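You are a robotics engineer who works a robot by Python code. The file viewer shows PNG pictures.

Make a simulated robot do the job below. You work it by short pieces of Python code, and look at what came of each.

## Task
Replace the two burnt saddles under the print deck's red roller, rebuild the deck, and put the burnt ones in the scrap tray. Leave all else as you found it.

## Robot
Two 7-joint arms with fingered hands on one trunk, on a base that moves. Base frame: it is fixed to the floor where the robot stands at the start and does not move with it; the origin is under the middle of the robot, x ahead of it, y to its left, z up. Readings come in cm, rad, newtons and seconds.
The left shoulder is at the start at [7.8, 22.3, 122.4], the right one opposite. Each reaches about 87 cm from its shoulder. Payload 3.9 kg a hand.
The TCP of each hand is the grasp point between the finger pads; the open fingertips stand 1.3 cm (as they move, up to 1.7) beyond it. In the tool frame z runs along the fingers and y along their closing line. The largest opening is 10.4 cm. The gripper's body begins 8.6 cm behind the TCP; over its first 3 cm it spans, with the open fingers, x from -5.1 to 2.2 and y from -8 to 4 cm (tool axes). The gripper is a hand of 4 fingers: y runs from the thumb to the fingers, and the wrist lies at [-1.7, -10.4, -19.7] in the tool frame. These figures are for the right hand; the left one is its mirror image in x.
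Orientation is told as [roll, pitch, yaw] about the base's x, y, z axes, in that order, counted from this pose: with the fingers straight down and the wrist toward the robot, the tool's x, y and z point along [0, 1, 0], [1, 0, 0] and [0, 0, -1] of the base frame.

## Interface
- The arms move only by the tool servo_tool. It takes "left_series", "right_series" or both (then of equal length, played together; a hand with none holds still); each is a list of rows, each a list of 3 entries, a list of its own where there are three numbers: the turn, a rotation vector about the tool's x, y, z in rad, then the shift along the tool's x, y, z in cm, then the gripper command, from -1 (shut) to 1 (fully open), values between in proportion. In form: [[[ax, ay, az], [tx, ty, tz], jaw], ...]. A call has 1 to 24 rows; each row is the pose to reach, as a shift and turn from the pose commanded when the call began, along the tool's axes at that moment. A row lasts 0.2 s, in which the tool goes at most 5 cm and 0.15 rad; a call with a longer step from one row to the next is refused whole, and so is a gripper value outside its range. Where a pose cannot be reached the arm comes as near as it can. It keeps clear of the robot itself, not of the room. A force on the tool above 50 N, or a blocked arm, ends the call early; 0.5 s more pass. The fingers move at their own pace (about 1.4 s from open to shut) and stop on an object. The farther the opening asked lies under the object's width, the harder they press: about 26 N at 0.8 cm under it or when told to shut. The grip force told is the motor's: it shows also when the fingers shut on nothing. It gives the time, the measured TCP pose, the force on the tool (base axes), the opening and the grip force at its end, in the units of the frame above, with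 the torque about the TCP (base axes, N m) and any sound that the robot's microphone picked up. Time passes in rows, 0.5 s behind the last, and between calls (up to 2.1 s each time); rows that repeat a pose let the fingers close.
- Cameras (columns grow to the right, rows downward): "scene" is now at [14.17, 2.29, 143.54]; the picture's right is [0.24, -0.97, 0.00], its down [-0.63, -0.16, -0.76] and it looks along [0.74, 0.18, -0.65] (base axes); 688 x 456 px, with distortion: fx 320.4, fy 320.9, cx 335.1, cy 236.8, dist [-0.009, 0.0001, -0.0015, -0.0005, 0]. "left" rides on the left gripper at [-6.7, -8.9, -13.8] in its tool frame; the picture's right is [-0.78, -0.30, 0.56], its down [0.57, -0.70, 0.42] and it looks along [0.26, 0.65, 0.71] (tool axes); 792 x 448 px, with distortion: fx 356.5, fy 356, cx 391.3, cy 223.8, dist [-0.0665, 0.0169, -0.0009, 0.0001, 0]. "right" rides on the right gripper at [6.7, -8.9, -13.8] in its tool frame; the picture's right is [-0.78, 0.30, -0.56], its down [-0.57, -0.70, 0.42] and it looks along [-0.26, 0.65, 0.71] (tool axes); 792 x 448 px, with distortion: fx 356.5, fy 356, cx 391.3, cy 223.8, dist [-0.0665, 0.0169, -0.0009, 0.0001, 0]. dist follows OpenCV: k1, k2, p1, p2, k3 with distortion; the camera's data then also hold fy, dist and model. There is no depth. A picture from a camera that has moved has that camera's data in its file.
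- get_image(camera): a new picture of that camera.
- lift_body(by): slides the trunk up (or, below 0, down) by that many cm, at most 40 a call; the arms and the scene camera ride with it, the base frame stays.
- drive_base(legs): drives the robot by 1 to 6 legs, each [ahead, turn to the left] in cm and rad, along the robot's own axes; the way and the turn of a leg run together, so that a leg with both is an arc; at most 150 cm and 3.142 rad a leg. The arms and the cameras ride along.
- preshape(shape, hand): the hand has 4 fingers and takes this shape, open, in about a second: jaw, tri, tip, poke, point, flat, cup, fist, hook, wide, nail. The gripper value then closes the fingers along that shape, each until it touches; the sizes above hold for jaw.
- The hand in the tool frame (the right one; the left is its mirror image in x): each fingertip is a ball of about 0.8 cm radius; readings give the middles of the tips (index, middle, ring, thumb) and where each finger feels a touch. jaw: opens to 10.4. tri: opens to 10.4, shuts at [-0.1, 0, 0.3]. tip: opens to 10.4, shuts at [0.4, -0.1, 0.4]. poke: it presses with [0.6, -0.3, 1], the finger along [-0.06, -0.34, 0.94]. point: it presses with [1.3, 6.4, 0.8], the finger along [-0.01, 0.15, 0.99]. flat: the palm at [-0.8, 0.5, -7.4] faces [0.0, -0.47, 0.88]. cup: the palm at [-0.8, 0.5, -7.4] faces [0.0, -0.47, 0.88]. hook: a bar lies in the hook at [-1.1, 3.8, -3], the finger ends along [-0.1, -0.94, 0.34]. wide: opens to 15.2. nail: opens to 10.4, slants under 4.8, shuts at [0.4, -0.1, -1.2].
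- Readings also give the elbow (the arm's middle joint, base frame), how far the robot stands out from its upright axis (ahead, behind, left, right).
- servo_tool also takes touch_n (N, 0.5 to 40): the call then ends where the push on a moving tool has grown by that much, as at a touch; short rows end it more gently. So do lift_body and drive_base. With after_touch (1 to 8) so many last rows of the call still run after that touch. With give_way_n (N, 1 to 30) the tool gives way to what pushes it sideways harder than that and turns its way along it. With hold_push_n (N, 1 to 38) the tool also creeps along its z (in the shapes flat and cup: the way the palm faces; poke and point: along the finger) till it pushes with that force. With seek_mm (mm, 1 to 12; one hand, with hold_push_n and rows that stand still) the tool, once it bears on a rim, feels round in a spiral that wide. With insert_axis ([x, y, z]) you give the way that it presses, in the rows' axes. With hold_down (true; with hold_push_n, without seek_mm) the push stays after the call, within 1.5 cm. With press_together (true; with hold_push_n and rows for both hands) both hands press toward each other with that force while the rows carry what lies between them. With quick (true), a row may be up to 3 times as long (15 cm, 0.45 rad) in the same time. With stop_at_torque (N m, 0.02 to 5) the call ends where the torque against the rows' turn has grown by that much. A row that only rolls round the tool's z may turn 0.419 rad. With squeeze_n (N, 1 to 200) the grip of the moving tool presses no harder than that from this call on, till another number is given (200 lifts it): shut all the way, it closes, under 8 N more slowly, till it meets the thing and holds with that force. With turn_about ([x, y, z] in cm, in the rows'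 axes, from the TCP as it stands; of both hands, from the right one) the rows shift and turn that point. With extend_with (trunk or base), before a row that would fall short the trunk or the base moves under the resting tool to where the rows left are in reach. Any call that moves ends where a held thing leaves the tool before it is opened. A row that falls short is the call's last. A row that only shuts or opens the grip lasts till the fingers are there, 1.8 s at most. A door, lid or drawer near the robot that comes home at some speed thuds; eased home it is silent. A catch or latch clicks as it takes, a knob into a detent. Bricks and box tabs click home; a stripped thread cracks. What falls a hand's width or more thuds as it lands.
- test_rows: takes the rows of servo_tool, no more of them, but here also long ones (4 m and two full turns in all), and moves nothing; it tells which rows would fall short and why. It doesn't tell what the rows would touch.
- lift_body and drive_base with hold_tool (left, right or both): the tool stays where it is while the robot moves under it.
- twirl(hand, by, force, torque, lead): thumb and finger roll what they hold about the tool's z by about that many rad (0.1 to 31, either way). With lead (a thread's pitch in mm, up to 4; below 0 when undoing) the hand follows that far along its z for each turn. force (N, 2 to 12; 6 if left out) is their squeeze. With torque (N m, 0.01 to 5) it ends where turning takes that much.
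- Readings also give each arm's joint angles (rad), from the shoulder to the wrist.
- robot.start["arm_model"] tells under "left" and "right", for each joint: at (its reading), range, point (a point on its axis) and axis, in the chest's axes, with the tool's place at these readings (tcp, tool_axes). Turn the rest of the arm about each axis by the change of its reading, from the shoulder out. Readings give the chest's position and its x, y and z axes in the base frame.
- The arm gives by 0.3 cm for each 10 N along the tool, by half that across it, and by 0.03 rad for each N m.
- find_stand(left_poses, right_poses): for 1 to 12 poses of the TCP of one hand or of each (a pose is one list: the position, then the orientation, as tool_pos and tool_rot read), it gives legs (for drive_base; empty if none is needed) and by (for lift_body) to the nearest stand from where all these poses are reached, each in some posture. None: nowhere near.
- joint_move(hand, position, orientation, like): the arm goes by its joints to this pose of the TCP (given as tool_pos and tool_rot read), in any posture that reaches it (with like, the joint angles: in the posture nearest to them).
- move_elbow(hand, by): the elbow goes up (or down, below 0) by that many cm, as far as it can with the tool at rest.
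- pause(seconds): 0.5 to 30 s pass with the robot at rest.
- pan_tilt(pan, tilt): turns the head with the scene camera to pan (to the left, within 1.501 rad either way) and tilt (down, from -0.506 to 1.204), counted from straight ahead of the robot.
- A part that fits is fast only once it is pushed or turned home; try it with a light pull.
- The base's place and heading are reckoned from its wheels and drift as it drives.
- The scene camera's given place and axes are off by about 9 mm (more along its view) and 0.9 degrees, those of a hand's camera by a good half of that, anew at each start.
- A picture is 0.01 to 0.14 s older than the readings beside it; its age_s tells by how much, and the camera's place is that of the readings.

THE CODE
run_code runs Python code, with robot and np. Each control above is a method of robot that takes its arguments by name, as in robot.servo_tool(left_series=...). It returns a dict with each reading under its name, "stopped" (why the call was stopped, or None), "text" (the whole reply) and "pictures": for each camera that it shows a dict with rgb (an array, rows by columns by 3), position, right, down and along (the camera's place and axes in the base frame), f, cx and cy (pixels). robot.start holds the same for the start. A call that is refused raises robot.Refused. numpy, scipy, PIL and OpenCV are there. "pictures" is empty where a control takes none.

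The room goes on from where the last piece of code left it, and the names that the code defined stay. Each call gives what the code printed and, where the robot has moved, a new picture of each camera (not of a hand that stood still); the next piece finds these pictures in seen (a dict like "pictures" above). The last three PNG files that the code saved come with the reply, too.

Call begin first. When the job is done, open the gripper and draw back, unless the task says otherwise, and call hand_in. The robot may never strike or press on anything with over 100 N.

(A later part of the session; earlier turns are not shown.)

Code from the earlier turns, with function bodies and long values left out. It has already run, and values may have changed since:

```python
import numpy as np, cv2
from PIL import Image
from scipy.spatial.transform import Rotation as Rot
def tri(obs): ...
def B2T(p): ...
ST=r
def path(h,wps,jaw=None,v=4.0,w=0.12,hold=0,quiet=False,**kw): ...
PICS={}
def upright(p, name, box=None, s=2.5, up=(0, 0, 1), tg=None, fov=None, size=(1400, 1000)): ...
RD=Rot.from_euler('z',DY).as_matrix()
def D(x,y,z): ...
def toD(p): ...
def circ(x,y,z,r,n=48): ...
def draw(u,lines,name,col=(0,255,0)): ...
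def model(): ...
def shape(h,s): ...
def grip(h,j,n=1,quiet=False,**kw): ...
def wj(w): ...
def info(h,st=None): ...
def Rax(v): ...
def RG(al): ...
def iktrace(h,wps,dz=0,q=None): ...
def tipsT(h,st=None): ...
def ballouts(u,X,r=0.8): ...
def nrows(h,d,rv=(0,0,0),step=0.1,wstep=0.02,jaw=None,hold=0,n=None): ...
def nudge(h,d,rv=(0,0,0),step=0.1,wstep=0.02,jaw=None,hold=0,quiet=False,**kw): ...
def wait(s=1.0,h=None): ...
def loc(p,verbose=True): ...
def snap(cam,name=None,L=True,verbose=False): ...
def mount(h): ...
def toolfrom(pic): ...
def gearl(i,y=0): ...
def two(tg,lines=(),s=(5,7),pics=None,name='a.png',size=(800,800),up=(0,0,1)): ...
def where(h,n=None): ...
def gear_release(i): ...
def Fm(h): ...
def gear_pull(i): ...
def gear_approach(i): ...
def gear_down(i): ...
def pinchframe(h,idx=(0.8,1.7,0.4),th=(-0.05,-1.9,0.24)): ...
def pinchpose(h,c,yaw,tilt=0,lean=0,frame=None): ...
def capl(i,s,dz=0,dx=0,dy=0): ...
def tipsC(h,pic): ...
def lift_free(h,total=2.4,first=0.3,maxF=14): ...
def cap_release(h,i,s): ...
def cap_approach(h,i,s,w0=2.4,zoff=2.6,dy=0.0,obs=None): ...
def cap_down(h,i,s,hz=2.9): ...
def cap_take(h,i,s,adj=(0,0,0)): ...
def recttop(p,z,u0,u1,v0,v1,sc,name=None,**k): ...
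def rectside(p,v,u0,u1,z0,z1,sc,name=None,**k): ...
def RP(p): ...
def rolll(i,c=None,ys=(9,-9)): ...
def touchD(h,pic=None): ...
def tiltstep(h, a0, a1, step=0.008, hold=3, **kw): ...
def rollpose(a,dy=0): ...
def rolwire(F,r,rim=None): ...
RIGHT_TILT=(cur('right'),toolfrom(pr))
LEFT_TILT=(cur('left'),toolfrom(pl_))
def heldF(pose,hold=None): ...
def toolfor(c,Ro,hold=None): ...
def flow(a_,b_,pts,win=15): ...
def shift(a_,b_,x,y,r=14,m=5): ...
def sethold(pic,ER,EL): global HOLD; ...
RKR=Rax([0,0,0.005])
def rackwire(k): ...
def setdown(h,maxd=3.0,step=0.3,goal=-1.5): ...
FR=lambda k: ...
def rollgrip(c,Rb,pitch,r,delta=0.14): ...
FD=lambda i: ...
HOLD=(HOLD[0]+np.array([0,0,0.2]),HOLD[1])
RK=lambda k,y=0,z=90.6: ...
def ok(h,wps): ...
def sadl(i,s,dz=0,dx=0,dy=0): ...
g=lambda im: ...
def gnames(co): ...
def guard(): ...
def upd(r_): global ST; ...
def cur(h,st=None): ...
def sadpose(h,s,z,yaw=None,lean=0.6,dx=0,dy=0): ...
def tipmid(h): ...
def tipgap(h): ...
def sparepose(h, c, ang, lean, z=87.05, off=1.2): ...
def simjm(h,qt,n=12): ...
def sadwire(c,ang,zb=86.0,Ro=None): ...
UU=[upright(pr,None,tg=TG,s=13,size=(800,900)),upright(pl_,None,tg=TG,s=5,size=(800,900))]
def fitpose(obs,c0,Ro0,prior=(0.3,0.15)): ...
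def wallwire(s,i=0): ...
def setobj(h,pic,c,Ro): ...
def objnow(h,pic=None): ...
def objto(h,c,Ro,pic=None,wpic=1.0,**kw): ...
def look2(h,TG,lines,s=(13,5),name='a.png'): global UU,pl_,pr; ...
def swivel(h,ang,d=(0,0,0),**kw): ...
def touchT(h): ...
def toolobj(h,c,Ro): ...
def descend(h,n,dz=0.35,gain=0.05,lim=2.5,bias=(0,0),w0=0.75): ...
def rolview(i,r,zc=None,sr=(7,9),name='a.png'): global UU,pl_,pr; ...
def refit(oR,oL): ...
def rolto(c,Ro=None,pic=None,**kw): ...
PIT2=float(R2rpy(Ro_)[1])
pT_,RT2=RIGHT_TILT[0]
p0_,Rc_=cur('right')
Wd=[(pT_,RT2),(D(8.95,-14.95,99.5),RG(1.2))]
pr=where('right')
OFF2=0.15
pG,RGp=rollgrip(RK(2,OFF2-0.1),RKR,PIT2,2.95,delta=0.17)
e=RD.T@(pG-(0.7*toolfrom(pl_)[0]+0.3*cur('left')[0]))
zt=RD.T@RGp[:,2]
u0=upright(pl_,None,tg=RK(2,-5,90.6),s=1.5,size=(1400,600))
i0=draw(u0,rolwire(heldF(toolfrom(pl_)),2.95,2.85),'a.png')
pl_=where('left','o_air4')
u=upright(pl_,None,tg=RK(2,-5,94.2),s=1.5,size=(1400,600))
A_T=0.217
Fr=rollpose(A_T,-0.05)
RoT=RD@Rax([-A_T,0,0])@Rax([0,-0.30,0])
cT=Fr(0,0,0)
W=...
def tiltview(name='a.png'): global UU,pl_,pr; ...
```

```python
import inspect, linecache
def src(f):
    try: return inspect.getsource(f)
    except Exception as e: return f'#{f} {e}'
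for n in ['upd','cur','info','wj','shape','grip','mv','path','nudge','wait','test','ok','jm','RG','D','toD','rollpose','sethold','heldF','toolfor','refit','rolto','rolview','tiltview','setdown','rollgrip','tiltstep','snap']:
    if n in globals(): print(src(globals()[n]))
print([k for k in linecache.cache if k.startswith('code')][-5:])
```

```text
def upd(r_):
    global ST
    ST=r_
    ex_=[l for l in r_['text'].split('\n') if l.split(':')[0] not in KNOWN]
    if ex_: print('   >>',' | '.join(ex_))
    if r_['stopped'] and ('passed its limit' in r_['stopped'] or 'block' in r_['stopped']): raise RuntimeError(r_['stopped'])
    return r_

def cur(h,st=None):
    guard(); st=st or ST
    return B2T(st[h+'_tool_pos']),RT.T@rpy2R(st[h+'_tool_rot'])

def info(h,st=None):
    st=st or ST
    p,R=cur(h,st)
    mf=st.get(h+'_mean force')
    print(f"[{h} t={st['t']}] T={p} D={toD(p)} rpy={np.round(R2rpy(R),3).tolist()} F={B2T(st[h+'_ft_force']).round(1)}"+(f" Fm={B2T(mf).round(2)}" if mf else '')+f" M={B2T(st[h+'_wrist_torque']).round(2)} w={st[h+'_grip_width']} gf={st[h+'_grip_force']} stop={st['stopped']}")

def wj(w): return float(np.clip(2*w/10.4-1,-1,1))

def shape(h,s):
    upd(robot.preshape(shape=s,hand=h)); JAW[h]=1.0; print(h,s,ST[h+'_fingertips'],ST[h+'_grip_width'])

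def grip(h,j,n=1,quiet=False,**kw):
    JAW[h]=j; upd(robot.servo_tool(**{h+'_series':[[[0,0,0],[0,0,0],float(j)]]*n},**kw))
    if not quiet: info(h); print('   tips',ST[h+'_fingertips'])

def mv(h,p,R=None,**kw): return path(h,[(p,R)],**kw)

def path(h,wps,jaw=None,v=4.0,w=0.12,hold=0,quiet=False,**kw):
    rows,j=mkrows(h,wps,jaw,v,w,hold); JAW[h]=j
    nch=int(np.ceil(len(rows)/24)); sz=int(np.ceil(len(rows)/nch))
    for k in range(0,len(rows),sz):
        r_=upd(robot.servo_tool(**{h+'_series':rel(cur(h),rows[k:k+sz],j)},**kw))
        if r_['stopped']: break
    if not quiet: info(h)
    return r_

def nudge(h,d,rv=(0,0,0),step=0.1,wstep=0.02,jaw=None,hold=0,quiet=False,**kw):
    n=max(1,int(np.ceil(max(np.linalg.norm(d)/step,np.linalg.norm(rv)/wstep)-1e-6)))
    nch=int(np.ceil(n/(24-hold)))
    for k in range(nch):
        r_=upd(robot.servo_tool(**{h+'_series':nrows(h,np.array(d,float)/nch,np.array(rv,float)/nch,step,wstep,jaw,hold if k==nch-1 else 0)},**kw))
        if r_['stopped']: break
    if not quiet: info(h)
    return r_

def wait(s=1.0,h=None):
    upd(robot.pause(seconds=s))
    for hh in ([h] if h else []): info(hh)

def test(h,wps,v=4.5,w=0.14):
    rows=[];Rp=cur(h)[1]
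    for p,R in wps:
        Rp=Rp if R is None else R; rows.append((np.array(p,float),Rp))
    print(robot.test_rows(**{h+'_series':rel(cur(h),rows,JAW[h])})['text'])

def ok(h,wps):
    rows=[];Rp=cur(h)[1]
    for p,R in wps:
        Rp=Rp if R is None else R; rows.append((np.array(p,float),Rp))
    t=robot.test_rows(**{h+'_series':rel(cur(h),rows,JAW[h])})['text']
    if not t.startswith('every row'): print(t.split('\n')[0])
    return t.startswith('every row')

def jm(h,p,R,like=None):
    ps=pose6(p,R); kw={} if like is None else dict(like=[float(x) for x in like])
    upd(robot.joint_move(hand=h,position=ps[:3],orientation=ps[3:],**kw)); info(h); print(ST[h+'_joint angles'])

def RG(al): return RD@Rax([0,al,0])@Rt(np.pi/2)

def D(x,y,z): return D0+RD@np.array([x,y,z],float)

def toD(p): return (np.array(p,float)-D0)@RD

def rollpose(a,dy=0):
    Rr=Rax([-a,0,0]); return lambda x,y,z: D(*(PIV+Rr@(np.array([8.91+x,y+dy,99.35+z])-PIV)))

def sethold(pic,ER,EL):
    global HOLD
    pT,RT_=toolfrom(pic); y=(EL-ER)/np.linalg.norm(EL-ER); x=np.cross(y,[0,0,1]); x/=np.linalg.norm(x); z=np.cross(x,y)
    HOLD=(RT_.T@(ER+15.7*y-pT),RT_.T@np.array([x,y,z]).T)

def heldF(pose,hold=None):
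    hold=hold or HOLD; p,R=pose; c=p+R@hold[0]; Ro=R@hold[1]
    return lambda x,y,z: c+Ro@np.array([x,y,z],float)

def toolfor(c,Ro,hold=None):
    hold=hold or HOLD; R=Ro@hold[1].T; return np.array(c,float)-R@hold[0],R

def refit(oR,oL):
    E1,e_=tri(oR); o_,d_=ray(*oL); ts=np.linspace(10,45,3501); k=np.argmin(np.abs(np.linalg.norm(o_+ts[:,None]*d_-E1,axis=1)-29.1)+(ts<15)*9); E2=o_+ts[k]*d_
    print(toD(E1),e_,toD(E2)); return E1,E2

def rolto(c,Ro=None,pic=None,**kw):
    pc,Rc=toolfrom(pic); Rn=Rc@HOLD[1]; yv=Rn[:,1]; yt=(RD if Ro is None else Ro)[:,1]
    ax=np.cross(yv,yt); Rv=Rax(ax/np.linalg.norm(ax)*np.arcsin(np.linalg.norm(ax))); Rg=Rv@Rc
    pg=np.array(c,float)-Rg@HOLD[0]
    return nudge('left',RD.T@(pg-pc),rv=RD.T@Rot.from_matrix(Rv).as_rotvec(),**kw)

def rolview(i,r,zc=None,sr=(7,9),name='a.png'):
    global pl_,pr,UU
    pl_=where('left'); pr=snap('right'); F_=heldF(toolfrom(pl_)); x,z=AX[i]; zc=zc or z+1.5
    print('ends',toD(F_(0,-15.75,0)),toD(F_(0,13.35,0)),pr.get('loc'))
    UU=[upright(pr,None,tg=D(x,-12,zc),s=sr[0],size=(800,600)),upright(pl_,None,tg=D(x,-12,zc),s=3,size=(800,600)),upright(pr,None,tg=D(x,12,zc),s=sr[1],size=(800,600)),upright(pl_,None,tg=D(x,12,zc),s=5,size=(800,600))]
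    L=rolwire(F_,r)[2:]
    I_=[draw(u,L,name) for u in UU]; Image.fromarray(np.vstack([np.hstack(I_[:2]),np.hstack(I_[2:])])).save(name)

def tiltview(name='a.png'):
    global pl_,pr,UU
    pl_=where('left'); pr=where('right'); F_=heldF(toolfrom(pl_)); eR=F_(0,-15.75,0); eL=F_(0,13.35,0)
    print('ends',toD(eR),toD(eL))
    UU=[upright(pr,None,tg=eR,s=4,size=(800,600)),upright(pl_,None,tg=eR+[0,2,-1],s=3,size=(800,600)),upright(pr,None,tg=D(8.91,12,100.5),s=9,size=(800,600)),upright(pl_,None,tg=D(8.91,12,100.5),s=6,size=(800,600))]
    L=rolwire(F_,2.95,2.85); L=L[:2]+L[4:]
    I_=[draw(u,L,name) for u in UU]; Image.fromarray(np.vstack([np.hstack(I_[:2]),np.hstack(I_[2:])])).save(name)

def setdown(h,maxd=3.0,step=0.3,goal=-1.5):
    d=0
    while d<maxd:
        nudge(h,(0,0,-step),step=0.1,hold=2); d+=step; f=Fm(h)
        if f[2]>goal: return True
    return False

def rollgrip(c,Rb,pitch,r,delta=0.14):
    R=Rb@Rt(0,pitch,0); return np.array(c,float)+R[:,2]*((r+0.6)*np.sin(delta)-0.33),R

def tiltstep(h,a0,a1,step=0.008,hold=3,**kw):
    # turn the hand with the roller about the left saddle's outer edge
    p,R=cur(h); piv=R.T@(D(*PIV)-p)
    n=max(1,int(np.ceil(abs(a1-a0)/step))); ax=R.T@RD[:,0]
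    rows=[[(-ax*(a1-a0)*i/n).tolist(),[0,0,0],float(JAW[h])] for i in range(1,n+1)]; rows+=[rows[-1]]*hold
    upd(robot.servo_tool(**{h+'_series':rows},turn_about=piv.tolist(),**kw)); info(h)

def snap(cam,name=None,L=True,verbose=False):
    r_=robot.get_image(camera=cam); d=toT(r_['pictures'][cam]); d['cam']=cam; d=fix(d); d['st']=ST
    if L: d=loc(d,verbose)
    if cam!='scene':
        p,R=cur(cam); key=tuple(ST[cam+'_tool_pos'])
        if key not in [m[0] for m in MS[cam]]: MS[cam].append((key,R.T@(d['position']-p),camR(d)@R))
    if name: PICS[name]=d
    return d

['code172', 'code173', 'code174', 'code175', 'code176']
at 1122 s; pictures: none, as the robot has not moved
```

```python
ks=sorted([int(k[4:]) for k in linecache.cache if k.startswith('code') and k[4:].isdigit()])
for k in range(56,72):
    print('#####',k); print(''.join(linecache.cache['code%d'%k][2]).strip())
print(RIGHT_TILT,LEFT_TILT)
tiltview()
```

```text
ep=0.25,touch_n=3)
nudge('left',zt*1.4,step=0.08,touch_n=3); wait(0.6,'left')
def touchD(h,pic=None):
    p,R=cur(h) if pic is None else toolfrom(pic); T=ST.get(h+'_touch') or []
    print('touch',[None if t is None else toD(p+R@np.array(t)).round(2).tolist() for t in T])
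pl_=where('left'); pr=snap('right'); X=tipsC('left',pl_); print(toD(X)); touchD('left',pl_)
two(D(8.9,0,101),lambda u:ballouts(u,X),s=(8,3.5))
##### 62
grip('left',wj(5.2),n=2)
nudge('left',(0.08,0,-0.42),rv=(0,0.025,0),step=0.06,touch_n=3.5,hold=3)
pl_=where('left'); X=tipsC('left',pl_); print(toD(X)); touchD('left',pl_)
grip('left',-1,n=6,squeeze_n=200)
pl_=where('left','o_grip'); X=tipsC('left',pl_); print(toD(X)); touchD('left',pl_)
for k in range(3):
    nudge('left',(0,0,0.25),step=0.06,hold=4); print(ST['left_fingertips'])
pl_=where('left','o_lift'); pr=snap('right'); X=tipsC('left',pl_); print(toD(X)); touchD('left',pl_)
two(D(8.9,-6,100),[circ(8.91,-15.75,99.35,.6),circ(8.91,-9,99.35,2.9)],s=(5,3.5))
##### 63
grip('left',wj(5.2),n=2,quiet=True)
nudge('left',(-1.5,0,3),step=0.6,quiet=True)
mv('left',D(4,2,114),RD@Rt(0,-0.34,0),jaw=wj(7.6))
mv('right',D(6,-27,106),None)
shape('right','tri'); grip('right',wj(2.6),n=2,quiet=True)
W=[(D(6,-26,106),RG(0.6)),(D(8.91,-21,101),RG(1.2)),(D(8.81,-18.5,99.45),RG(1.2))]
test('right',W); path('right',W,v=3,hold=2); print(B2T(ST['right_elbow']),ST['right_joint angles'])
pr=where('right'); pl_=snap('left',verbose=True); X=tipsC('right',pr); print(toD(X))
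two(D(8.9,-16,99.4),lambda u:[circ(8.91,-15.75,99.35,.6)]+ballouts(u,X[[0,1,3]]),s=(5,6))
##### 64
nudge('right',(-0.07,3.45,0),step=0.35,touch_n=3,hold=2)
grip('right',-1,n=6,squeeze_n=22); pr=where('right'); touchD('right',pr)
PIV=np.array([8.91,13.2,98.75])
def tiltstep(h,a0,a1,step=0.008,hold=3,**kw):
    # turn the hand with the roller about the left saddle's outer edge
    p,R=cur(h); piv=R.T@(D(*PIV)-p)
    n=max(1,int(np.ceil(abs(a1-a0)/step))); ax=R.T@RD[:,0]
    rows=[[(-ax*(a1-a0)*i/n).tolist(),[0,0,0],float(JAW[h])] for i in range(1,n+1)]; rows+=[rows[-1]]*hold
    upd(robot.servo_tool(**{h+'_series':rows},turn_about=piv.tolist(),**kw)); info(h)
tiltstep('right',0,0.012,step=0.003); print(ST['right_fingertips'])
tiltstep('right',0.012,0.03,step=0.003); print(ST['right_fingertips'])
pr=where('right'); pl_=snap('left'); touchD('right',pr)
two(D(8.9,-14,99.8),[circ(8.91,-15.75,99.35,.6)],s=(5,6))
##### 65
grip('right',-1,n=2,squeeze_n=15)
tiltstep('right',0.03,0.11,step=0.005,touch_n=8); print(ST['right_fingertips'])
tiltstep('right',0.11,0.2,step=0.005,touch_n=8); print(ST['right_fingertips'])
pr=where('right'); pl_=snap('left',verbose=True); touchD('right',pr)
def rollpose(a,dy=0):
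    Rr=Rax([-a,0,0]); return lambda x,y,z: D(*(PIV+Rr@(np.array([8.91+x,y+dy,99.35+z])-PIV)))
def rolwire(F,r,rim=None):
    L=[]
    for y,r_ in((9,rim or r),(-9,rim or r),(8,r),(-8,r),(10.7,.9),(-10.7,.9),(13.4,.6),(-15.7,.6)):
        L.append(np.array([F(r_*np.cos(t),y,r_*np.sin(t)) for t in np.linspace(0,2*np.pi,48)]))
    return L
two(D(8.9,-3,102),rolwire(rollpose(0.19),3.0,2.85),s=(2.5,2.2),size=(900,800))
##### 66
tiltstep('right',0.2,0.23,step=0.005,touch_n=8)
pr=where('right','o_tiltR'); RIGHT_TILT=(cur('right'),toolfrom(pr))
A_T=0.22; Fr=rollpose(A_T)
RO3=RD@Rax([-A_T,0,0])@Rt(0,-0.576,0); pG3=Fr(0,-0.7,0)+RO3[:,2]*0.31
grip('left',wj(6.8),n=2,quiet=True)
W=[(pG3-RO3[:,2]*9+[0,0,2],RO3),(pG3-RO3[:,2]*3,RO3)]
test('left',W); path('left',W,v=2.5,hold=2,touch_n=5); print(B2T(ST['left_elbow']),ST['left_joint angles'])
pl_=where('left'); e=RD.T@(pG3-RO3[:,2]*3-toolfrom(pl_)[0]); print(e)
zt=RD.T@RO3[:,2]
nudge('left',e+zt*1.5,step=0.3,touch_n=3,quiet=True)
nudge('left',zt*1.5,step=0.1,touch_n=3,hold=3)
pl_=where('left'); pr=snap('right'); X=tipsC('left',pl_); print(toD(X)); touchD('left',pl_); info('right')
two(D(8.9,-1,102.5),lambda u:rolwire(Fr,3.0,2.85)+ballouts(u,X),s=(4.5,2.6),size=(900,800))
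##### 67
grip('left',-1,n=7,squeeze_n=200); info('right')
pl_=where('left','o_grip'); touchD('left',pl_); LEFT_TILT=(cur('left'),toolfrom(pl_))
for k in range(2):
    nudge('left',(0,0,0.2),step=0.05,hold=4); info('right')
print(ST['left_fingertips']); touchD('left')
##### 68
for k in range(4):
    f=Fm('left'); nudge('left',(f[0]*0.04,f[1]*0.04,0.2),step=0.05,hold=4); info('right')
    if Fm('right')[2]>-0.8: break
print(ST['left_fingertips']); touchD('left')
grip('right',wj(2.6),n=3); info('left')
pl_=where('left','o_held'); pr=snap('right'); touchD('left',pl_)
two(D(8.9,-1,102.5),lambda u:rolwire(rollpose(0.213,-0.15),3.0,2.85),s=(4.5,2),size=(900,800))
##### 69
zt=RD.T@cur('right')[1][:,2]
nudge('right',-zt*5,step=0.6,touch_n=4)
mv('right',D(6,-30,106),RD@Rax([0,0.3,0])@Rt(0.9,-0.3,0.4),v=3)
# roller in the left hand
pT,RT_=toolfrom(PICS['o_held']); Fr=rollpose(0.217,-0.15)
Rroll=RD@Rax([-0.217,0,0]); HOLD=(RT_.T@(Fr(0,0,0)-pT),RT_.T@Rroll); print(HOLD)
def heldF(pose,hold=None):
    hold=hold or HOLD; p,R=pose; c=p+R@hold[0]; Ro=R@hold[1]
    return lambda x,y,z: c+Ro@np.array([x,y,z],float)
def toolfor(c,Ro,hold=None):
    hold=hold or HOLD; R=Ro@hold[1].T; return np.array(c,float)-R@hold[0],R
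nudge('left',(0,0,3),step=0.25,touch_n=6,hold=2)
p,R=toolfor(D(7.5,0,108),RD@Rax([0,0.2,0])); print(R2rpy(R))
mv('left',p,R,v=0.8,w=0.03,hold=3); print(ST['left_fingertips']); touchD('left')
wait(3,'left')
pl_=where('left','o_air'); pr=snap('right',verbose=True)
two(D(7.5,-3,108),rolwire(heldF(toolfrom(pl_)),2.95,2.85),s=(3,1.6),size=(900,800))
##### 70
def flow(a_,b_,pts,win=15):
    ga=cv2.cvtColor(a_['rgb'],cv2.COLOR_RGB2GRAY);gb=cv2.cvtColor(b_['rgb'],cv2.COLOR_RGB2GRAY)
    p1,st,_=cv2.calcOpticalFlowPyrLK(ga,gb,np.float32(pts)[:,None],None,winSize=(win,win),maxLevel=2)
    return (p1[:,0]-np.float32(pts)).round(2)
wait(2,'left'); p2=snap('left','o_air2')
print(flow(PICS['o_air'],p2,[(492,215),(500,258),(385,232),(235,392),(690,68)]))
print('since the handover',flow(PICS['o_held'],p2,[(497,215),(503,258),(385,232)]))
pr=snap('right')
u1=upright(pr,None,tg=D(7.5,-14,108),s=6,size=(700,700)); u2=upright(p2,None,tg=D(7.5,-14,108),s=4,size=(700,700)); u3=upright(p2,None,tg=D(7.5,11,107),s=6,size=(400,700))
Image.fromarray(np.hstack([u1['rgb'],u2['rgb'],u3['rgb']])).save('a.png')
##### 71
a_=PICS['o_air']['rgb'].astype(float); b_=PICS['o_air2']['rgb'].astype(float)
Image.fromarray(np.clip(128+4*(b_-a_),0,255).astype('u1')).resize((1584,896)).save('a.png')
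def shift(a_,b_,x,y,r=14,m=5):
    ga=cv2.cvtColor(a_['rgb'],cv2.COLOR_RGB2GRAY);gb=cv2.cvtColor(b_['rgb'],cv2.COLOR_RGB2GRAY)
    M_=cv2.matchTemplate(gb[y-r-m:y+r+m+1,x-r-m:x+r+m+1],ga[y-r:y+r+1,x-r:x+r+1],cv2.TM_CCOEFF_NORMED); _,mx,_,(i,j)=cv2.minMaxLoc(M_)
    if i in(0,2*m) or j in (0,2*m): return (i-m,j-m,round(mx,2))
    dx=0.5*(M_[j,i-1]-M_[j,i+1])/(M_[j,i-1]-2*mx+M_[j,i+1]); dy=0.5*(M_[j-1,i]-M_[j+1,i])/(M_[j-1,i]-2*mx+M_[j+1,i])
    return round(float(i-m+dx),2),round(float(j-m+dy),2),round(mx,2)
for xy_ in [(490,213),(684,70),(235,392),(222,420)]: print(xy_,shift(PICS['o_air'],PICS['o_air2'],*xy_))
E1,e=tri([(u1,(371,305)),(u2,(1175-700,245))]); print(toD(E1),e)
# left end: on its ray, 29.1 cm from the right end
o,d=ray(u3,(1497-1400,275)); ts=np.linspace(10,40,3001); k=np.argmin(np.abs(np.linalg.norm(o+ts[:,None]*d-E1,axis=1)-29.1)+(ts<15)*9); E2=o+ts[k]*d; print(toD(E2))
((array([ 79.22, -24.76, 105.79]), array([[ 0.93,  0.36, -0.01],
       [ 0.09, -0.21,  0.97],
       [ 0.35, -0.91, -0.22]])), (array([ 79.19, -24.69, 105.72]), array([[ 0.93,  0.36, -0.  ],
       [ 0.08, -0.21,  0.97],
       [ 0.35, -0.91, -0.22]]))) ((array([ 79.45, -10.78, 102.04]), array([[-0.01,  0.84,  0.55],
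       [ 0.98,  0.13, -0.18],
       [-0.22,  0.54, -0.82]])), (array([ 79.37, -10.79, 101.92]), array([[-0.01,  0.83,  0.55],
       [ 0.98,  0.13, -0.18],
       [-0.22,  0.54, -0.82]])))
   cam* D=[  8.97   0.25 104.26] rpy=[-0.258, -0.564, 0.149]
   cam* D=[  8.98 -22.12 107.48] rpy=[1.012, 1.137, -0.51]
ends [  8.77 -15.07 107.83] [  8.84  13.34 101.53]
at 1122 s; pictures: a.png
```

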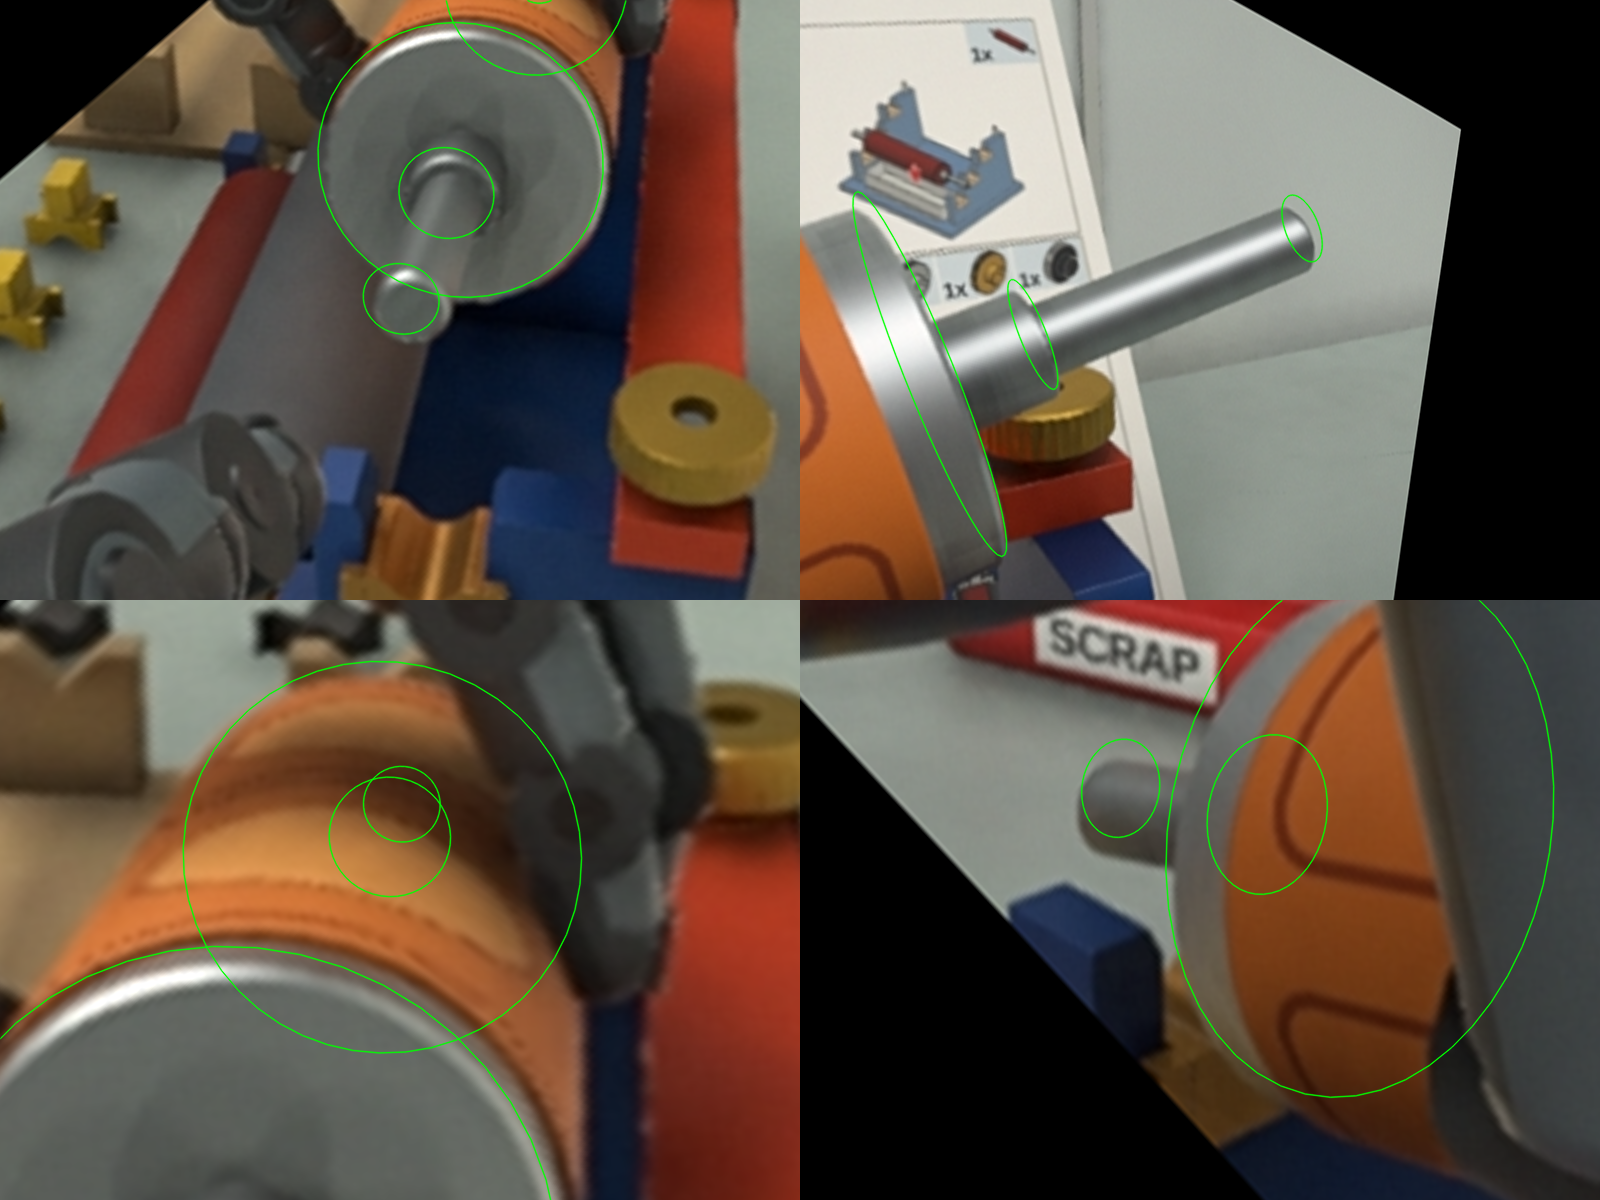

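```python
E1,E2=refit([(UU[0],(412,306)),(UU[1],(496,238))],(UU[3],(318,208)))
sethold(pl_,E1,E2); print(HOLD[0])
Fr=rollpose(0.217,-0.05); print(toD(Fr(0,-15.75,0)),toD(Fr(0,13.35,0)),toD(Fr(0,0,0)))
RoA=RD@Rax([-0.217,0,0])
rolto(Fr(0,0,0)+[0,0,0.8],RoA,pl_,step=0.12,wstep=0.005,hold=3,touch_n=4)
print(ST['left_fingertips'])
tiltview()
```

```text
[  8.92 -14.99 107.64] [2.3, 2.1] [  8.8   13.4  101.25]
[ 0.09 -0.12 -0.02]
[  8.91 -14.99 105.58] [ 8.91 13.43 99.31] [  8.91   0.39 102.19]
[left t=1125.1] T=[ 79.33 -10.12 103.09] D=[  9.21   0.36 103.09] rpy=[-0.258, -0.563, 0.149] F=[ -0.4   0.2 -12.4] Fm=[ -0.14   0.11 -12.17] M=[-0.01 -0.01  0.05] w=4.56 gf=26.0 stop=None
[[-1.04, 3.32, 0.4], [1.16, 3.3, 0.45], [3.24, 3.33, 0.07], [0.0, -3.48, 0.24]]
   cam* D=[  9.11   0.36 103.04] rpy=[-0.258, -0.564, 0.149]
   cam* D=[  8.99 -22.12 107.47] rpy=[1.012, 1.137, -0.51]
ends [  9.07 -14.92 106.43] [  8.94  13.46 100.04]
at 1125 s; pictures: scene, left, a.png
```

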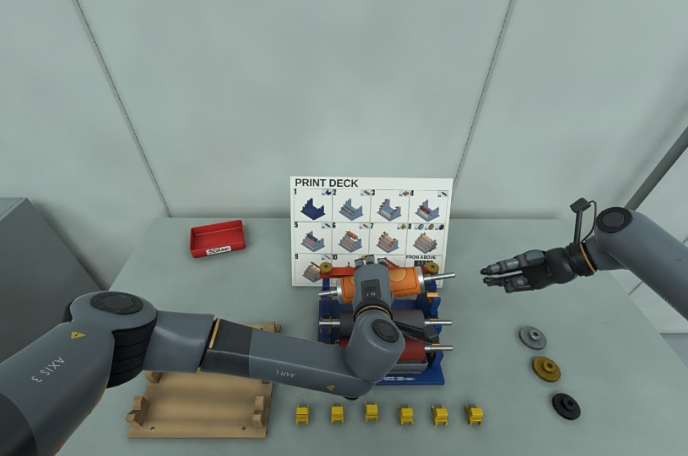

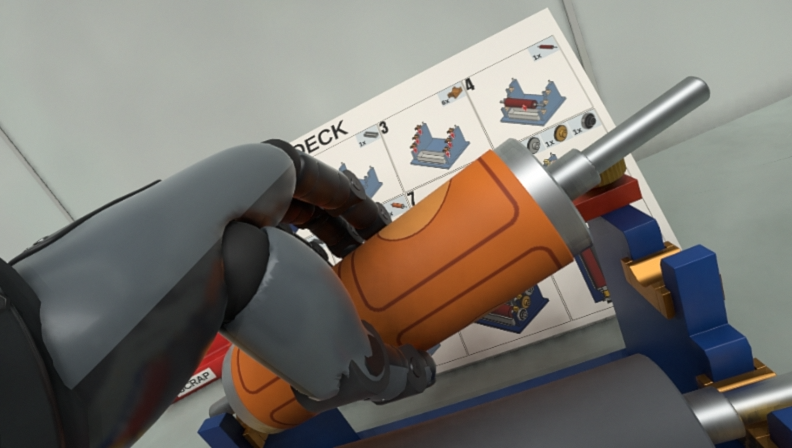

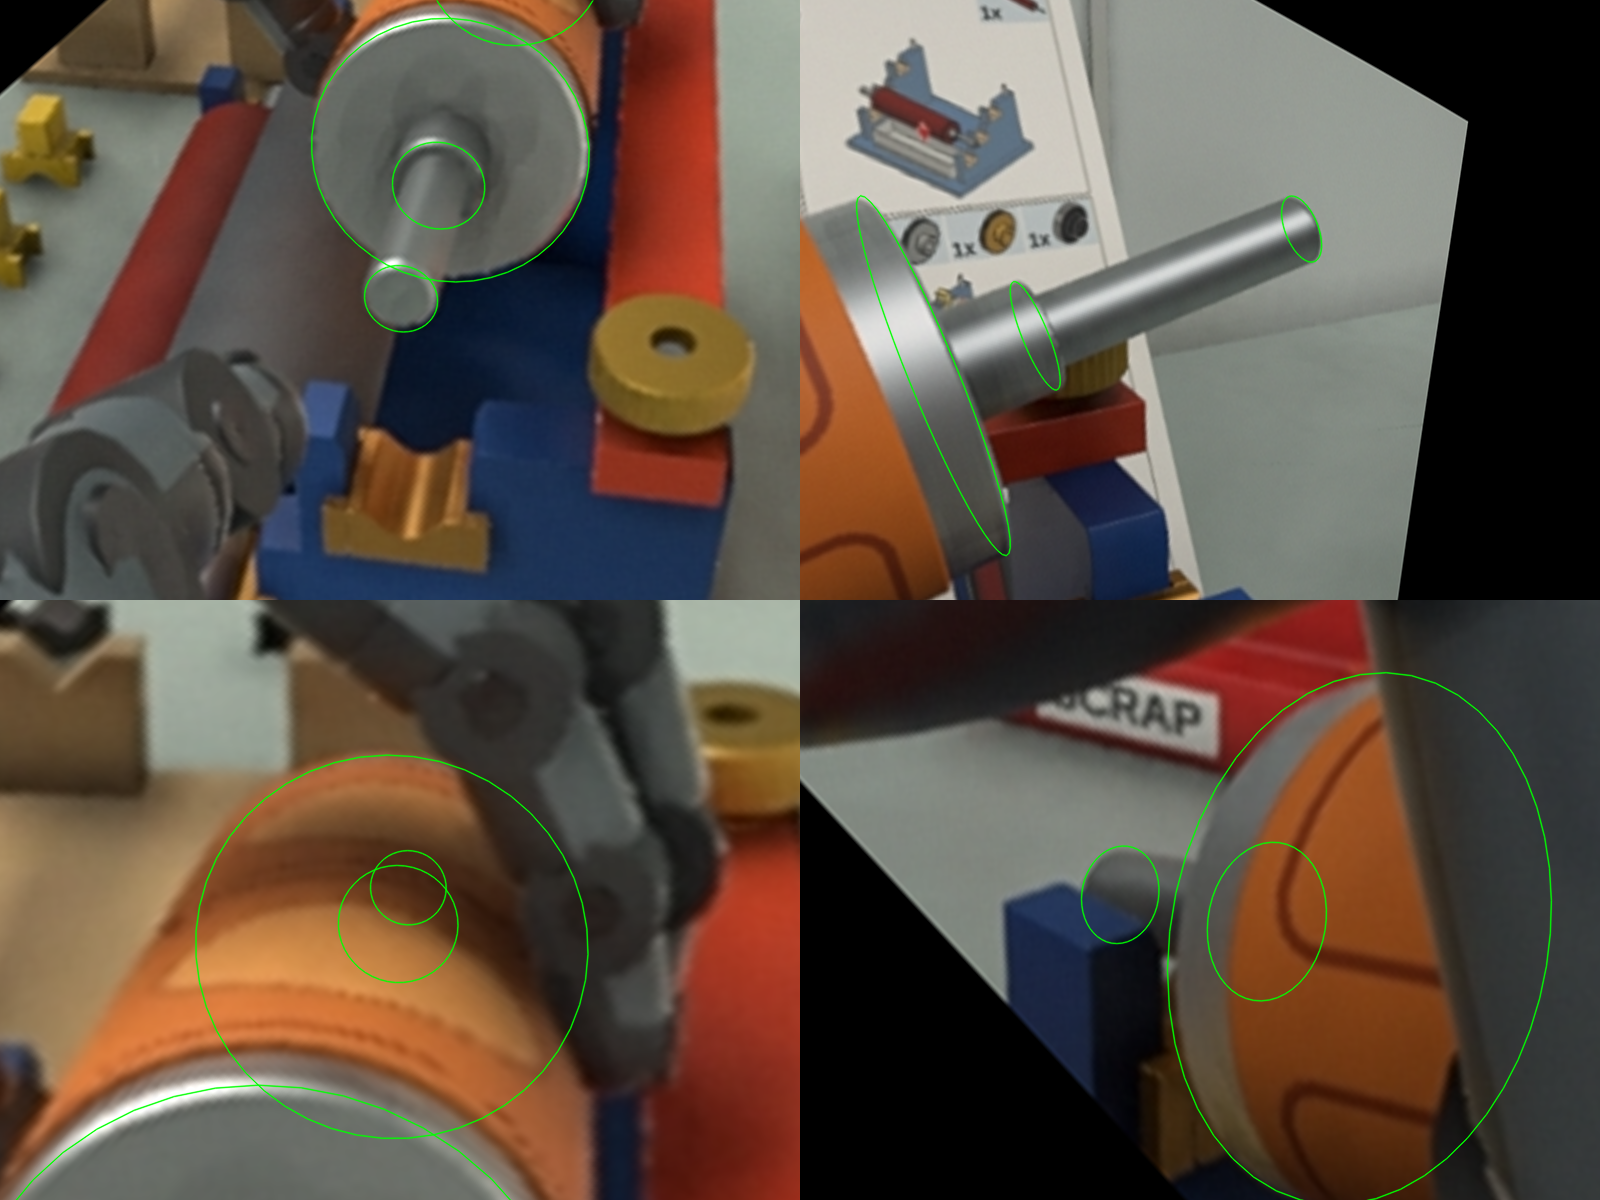

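```python
nudge('left',(-0.05,-0.04,-0.4),step=0.08,hold=3)
for k in range(6):
    f_=Fm('left')
    if f_[2]>-11.2: break
    nudge('left',(0,0,-0.12),step=0.06,hold=3)
print(ST['left_fingertips'])
tiltview()
```

```text
[left t=1127.4] T=[ 79.26 -10.08 102.74] D=[  9.14   0.41 102.74] rpy=[-0.258, -0.563, 0.149] F=[  0.9  -0.2 -11.5] Fm=[ -0.32   0.15 -12.13] M=[-0.02 -0.05 -0.03] w=4.62 gf=26.2 stop=None
[left t=1128.9] T=[ 79.09 -10.26 102.5 ] D=[  8.96   0.23 102.5 ] rpy=[-0.258, -0.563, 0.149] F=[  0.5  -0.  -13.1] Fm=[  0.07   0.33 -12.06] M=[-0.   -0.04  0.01] w=4.59 gf=26.2 stop=None
[left t=1130.4] T=[ 79.25 -10.22 102.44] D=[  9.12   0.26 102.44] rpy=[-0.258, -0.563, 0.149] F=[ -0.8  -0.7 -13.4] Fm=[ -0.03  -0.21 -12.13] M=[ 0.05 -0.02 -0.03] w=4.59 gf=25.8 stop=None
[left t=1131.9] T=[ 79.21 -10.08 102.45] D=[  9.08   0.4  102.45] rpy=[-0.258, -0.563, 0.149] F=[  0.3  -0.1 -12.8] Fm=[ -0.01   0.15 -12.11] M=[-0.06 -0.02 -0.03] w=4.59 gf=26.2 stop=None
[left t=1133.4] T=[ 79.16  -9.99 102.33] D=[  9.04   0.5  102.33] rpy=[-0.258, -0.563, 0.149] F=[  0.2  -0.7 -11.4] Fm=[  0.16  -0.12 -12.25] M=[-0.01 -0.02 -0.03] w=4.63 gf=26.2 stop=None
[left t=1134.9] T=[ 79.27 -10.1  102.14] D=[  9.14   0.38 102.14] rpy=[-0.254, -0.564, 0.146] F=[ -0.4   0.5 -12.5] Fm=[  0.13   0.27 -12.07] M=[ 0.02 -0.01 -0.03] w=4.63 gf=25.9 stop=None
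[left t=1136.4] T=[ 79.26 -10.01 102.04] D=[  9.13   0.47 102.04] rpy=[-0.255, -0.563, 0.145] F=[  0.6   0.2 -11.4] Fm=[  0.54  -0.22 -11.75] M=[ 0.1  -0.02 -0.06] w=4.63 gf=26.0 stop=None
[[-1.04, 3.32, 0.4], [1.07, 3.32, 0.37], [3.24, 3.33, 0.07], [-0.01, -3.49, 0.3]]
   cam* D=[  9.08   0.45 102.01] rpy=[-0.255, -0.565, 0.146]
   cam* D=[  8.99 -22.11 107.47] rpy=[1.012, 1.137, -0.51]
ends [  9.01 -14.84 105.37] [ 8.93 13.56 99.04]
at 1136 s; pictures: scene, left, a.png
```

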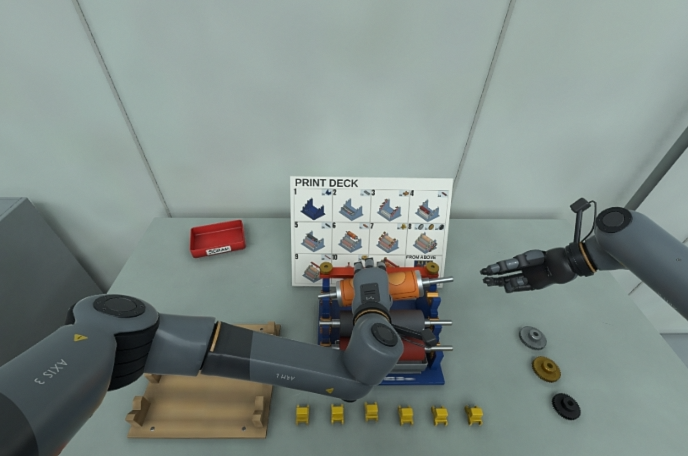

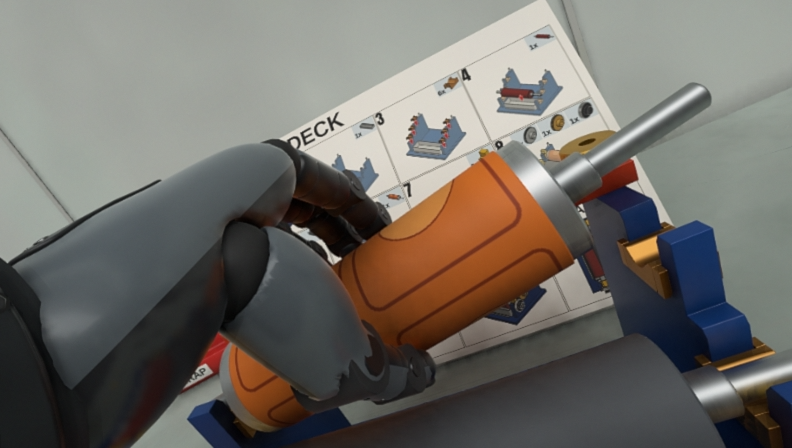

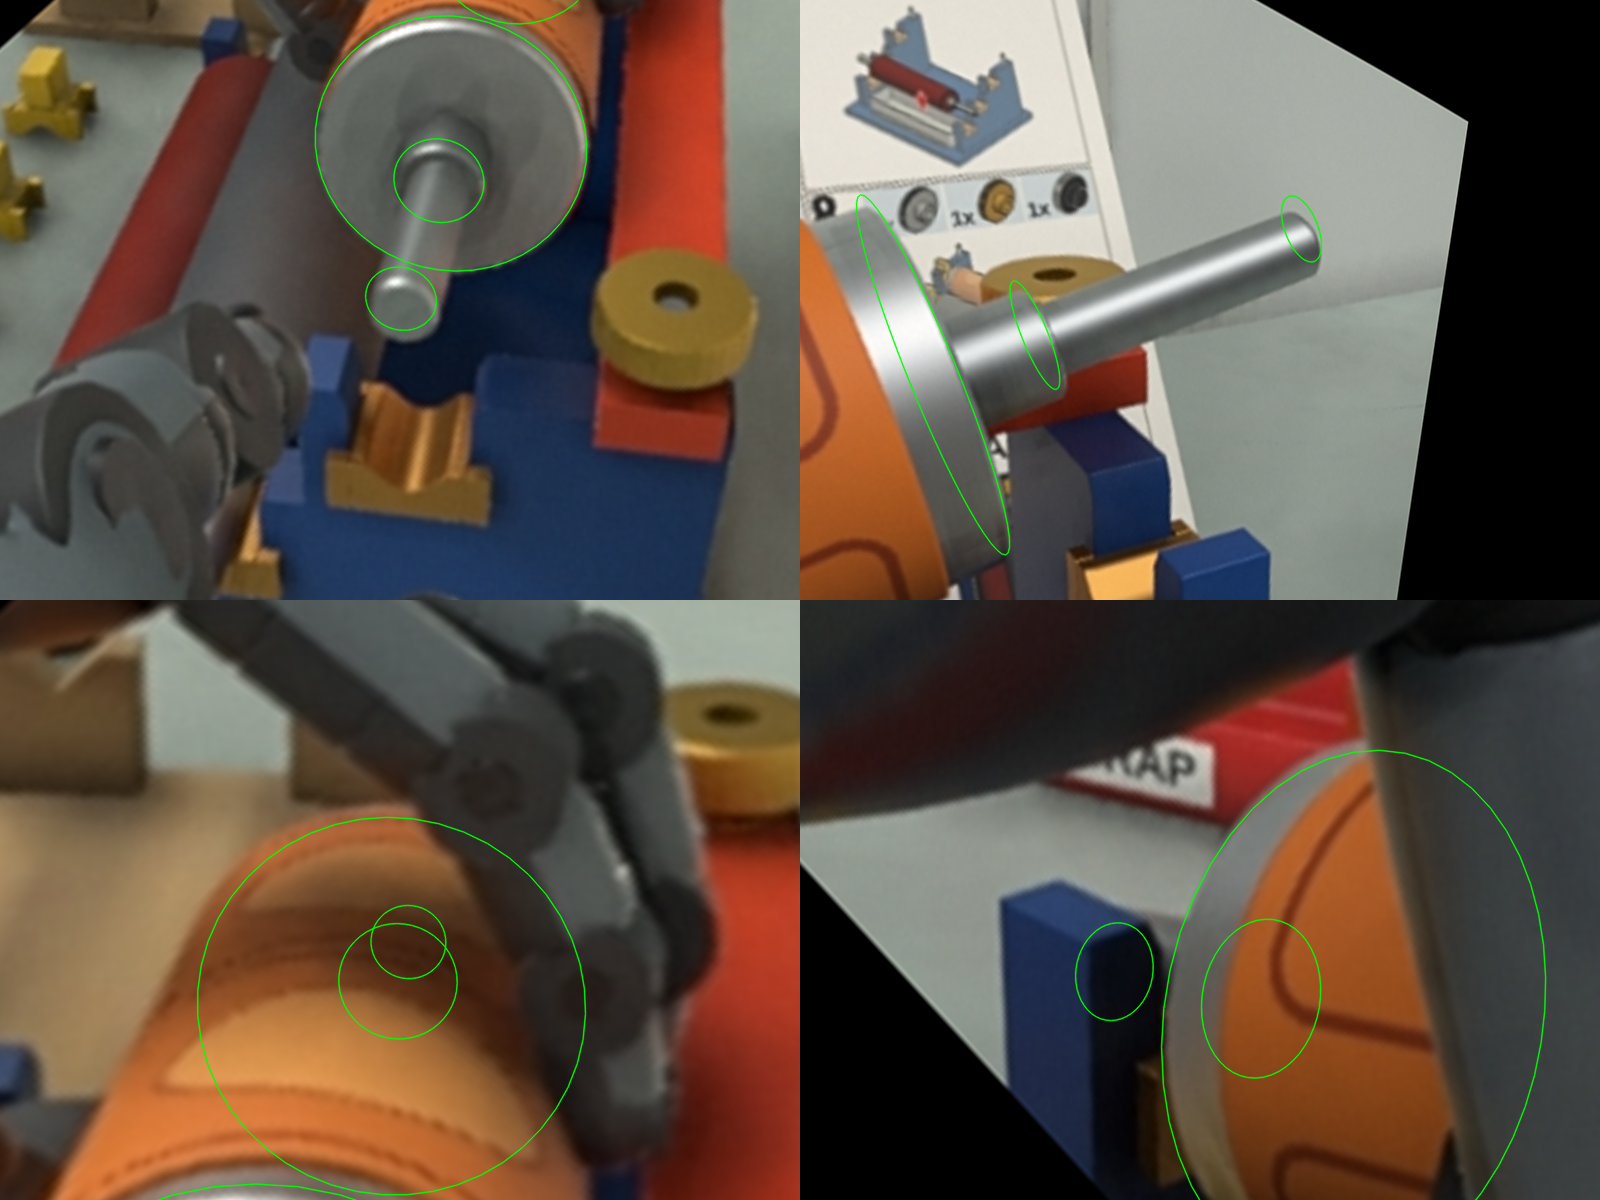

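```python
E1,e_=tri([(UU[0],(405,308)),(UU[1],(497,245))]); print(toD(E1),e_)
e1=toD(E1); aN=np.arcsin((e1[2]-99.33)/29.1); print(aN)
Ra=RD@Rax([-aN,0,0]); RGa=Ra@RD.T@RG(1.2); pGa=E1+Ra@np.array([-0.08,0.8,0.08]); print(toD(pGa))
pc,Rc=toolfrom(pr)
tg=pGa-RGa[:,2]*3
assert ok('right',[(tg,RGa),(pGa,RGa)])
nudge('right',RD.T@(tg-pc),rv=RD.T@Rot.from_matrix(RGa@cur('right')[1].T).as_rotvec(),step=0.5,hold=2,touch_n=3)
pr=where('right'); pl_=snap('left'); X=tipsC('right',pr); print(toD(X), RD.T@(tg-toolfrom(pr)[0]))
Fa=lambda x,y,z: E1+Ra@np.array([x,y+15.75,z])
two(E1,lambda u:rolwire(Fa,2.95,2.85)[5:]+ballouts(u,X[[0,1,3]]),s=(4,3.5))
```

```text
[  9.06 -14.74 105.08] [1.6, 1.6]
0.19878991719090008
[  8.98 -13.94 105.  ]
[right t=1140.5] T=[ 79.09 -27.07 105.69] D=[  8.82 -16.59 105.69] rpy=[1.046, 1.15, -0.476] F=[-0.7 -0.9  0.9] Fm=[ 0.11 -0.01  0.02] M=[-0.05  0.04  0.  ] w=2.56 gf=0.0 stop=None
   cam* D=[  8.86 -16.72 105.65] rpy=[1.048, 1.148, -0.477]
[[ 10.45 -16.66 104.  ]
 [  8.58 -16.79 103.32]
 [  5.81 -22.09 106.41]
 [  8.07 -16.01 107.65]] [ 0.12 -0.16 -0.06]
at 1140 s; pictures: scene, right, a.png
```

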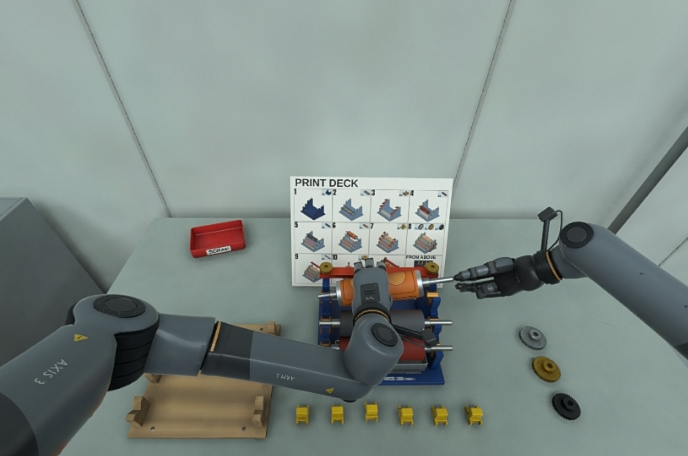

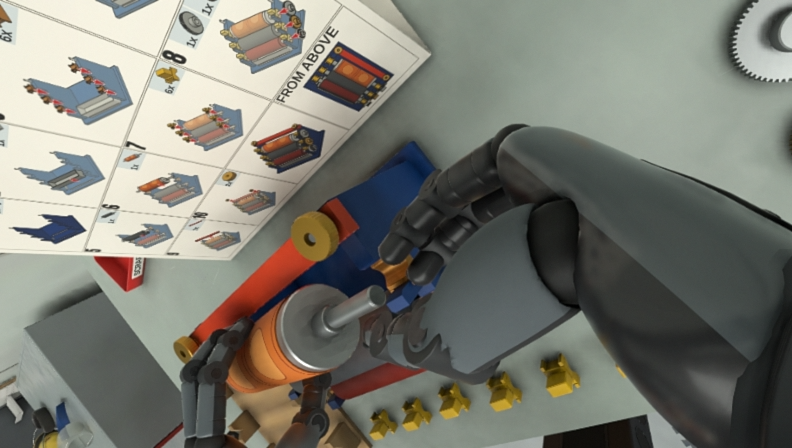

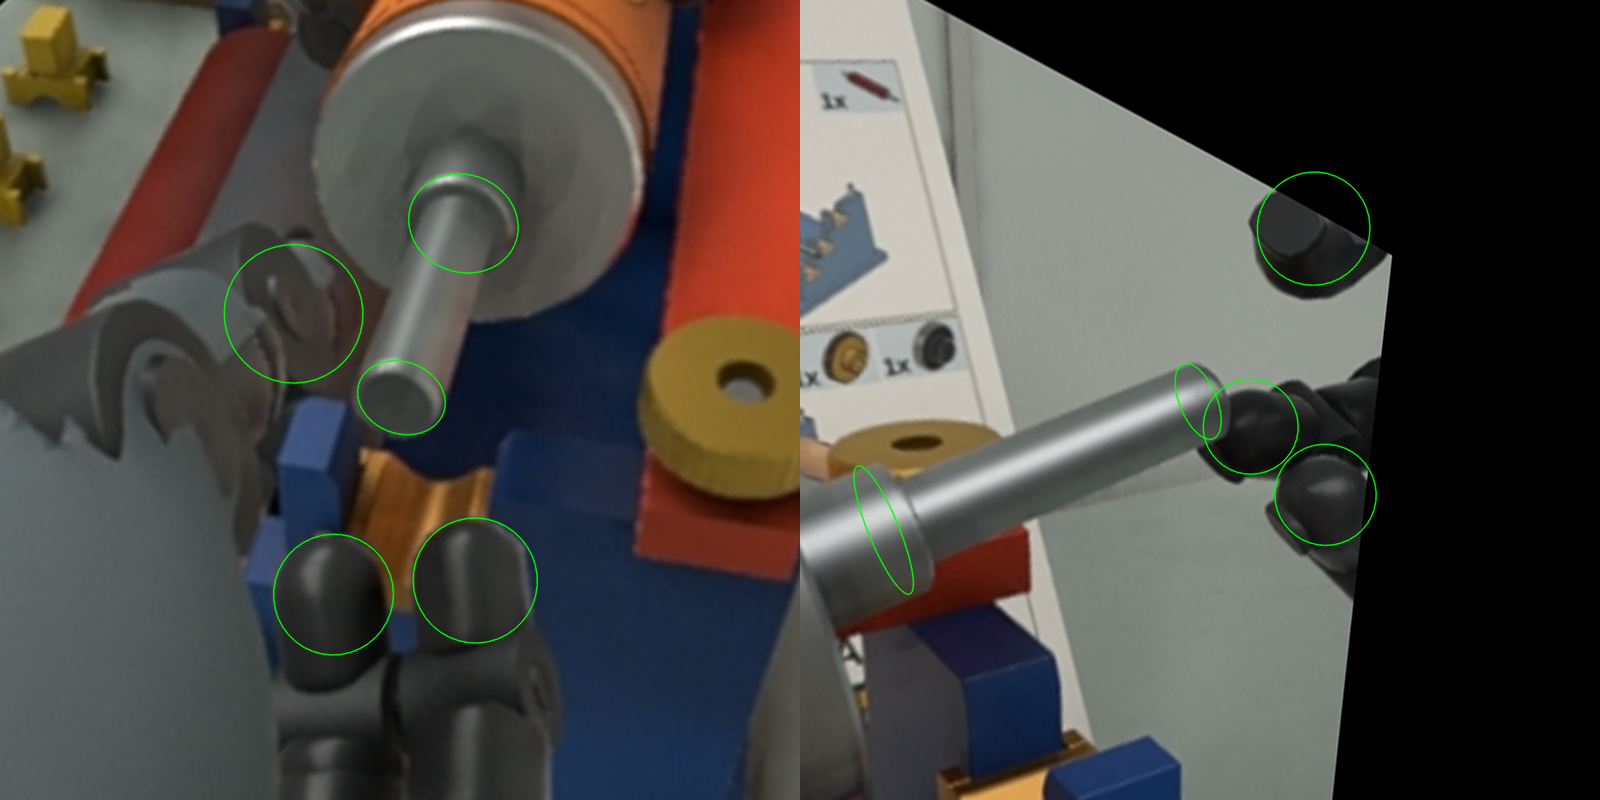

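```python
pGa=pGa+RD@np.array([0,-0.08,0])
e=RD.T@(pGa-toolfrom(pr)[0]); print(e)
nudge('right',e,step=0.25,touch_n=3,hold=2); assert not ST['stopped']
grip('right',-1,n=7,squeeze_n=18); info('left')
pr=where('right'); pl_=snap('left'); touchD('right',pr); X=tipsC('right',pr); print(toD(X))
two(E1,lambda u:rolwire(Fa,2.95,2.85)[5:]+ballouts(u,X[[0,1,3]]),s=(4,3.5))
```

```text
[ 0.12  2.7  -0.65]
[right t=1143.8] T=[ 79.15 -24.46 104.96] D=[  8.91 -13.97 104.96] rpy=[1.046, 1.15, -0.476] F=[ 0.9  0.4 -0.2] Fm=[-0.06  0.02 -0.15] M=[0.   0.   0.02] w=2.56 gf=0.0 stop=None
[right t=1146.7] T=[ 79.18 -24.45 104.97] D=[  8.93 -13.97 104.97] rpy=[1.042, 1.148, -0.479] F=[1.9 0.2 0.9] Fm=[0.49 0.11 0.25] M=[-0.05  0.02 -0.06] w=0.09 gf=17.5 stop=None
   tips [[0.83, 1.23, 0.48], [-1.12, -0.04, 0.23], [-3.03, -0.48, -6.39], [-0.12, -0.82, 0.15]]
[left t=1146.7] T=[ 79.22 -10.03 102.03] D=[  9.1    0.45 102.03] rpy=[-0.252, -0.566, 0.145] F=[ -0.6  -0.8 -12.4] Fm=[ -0.45  -0.31 -12.18] M=[ 0.12 -0.04 -0.09] w=4.57 gf=25.8 stop=None
   cam* D=[  8.93 -14.1  104.99] rpy=[1.045, 1.149, -0.481]
touch [[9.74, -13.92, 104.22], [8.54, -14.21, 104.58], None, [8.87, -13.9, 105.16]]
[[ 10.15 -13.81 104.07]
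 [  7.87 -13.95 104.59]
 [  5.91 -20.48 105.67]
 [  8.52 -13.81 105.67]]
at 1147 s; pictures: scene, right, a.png
```

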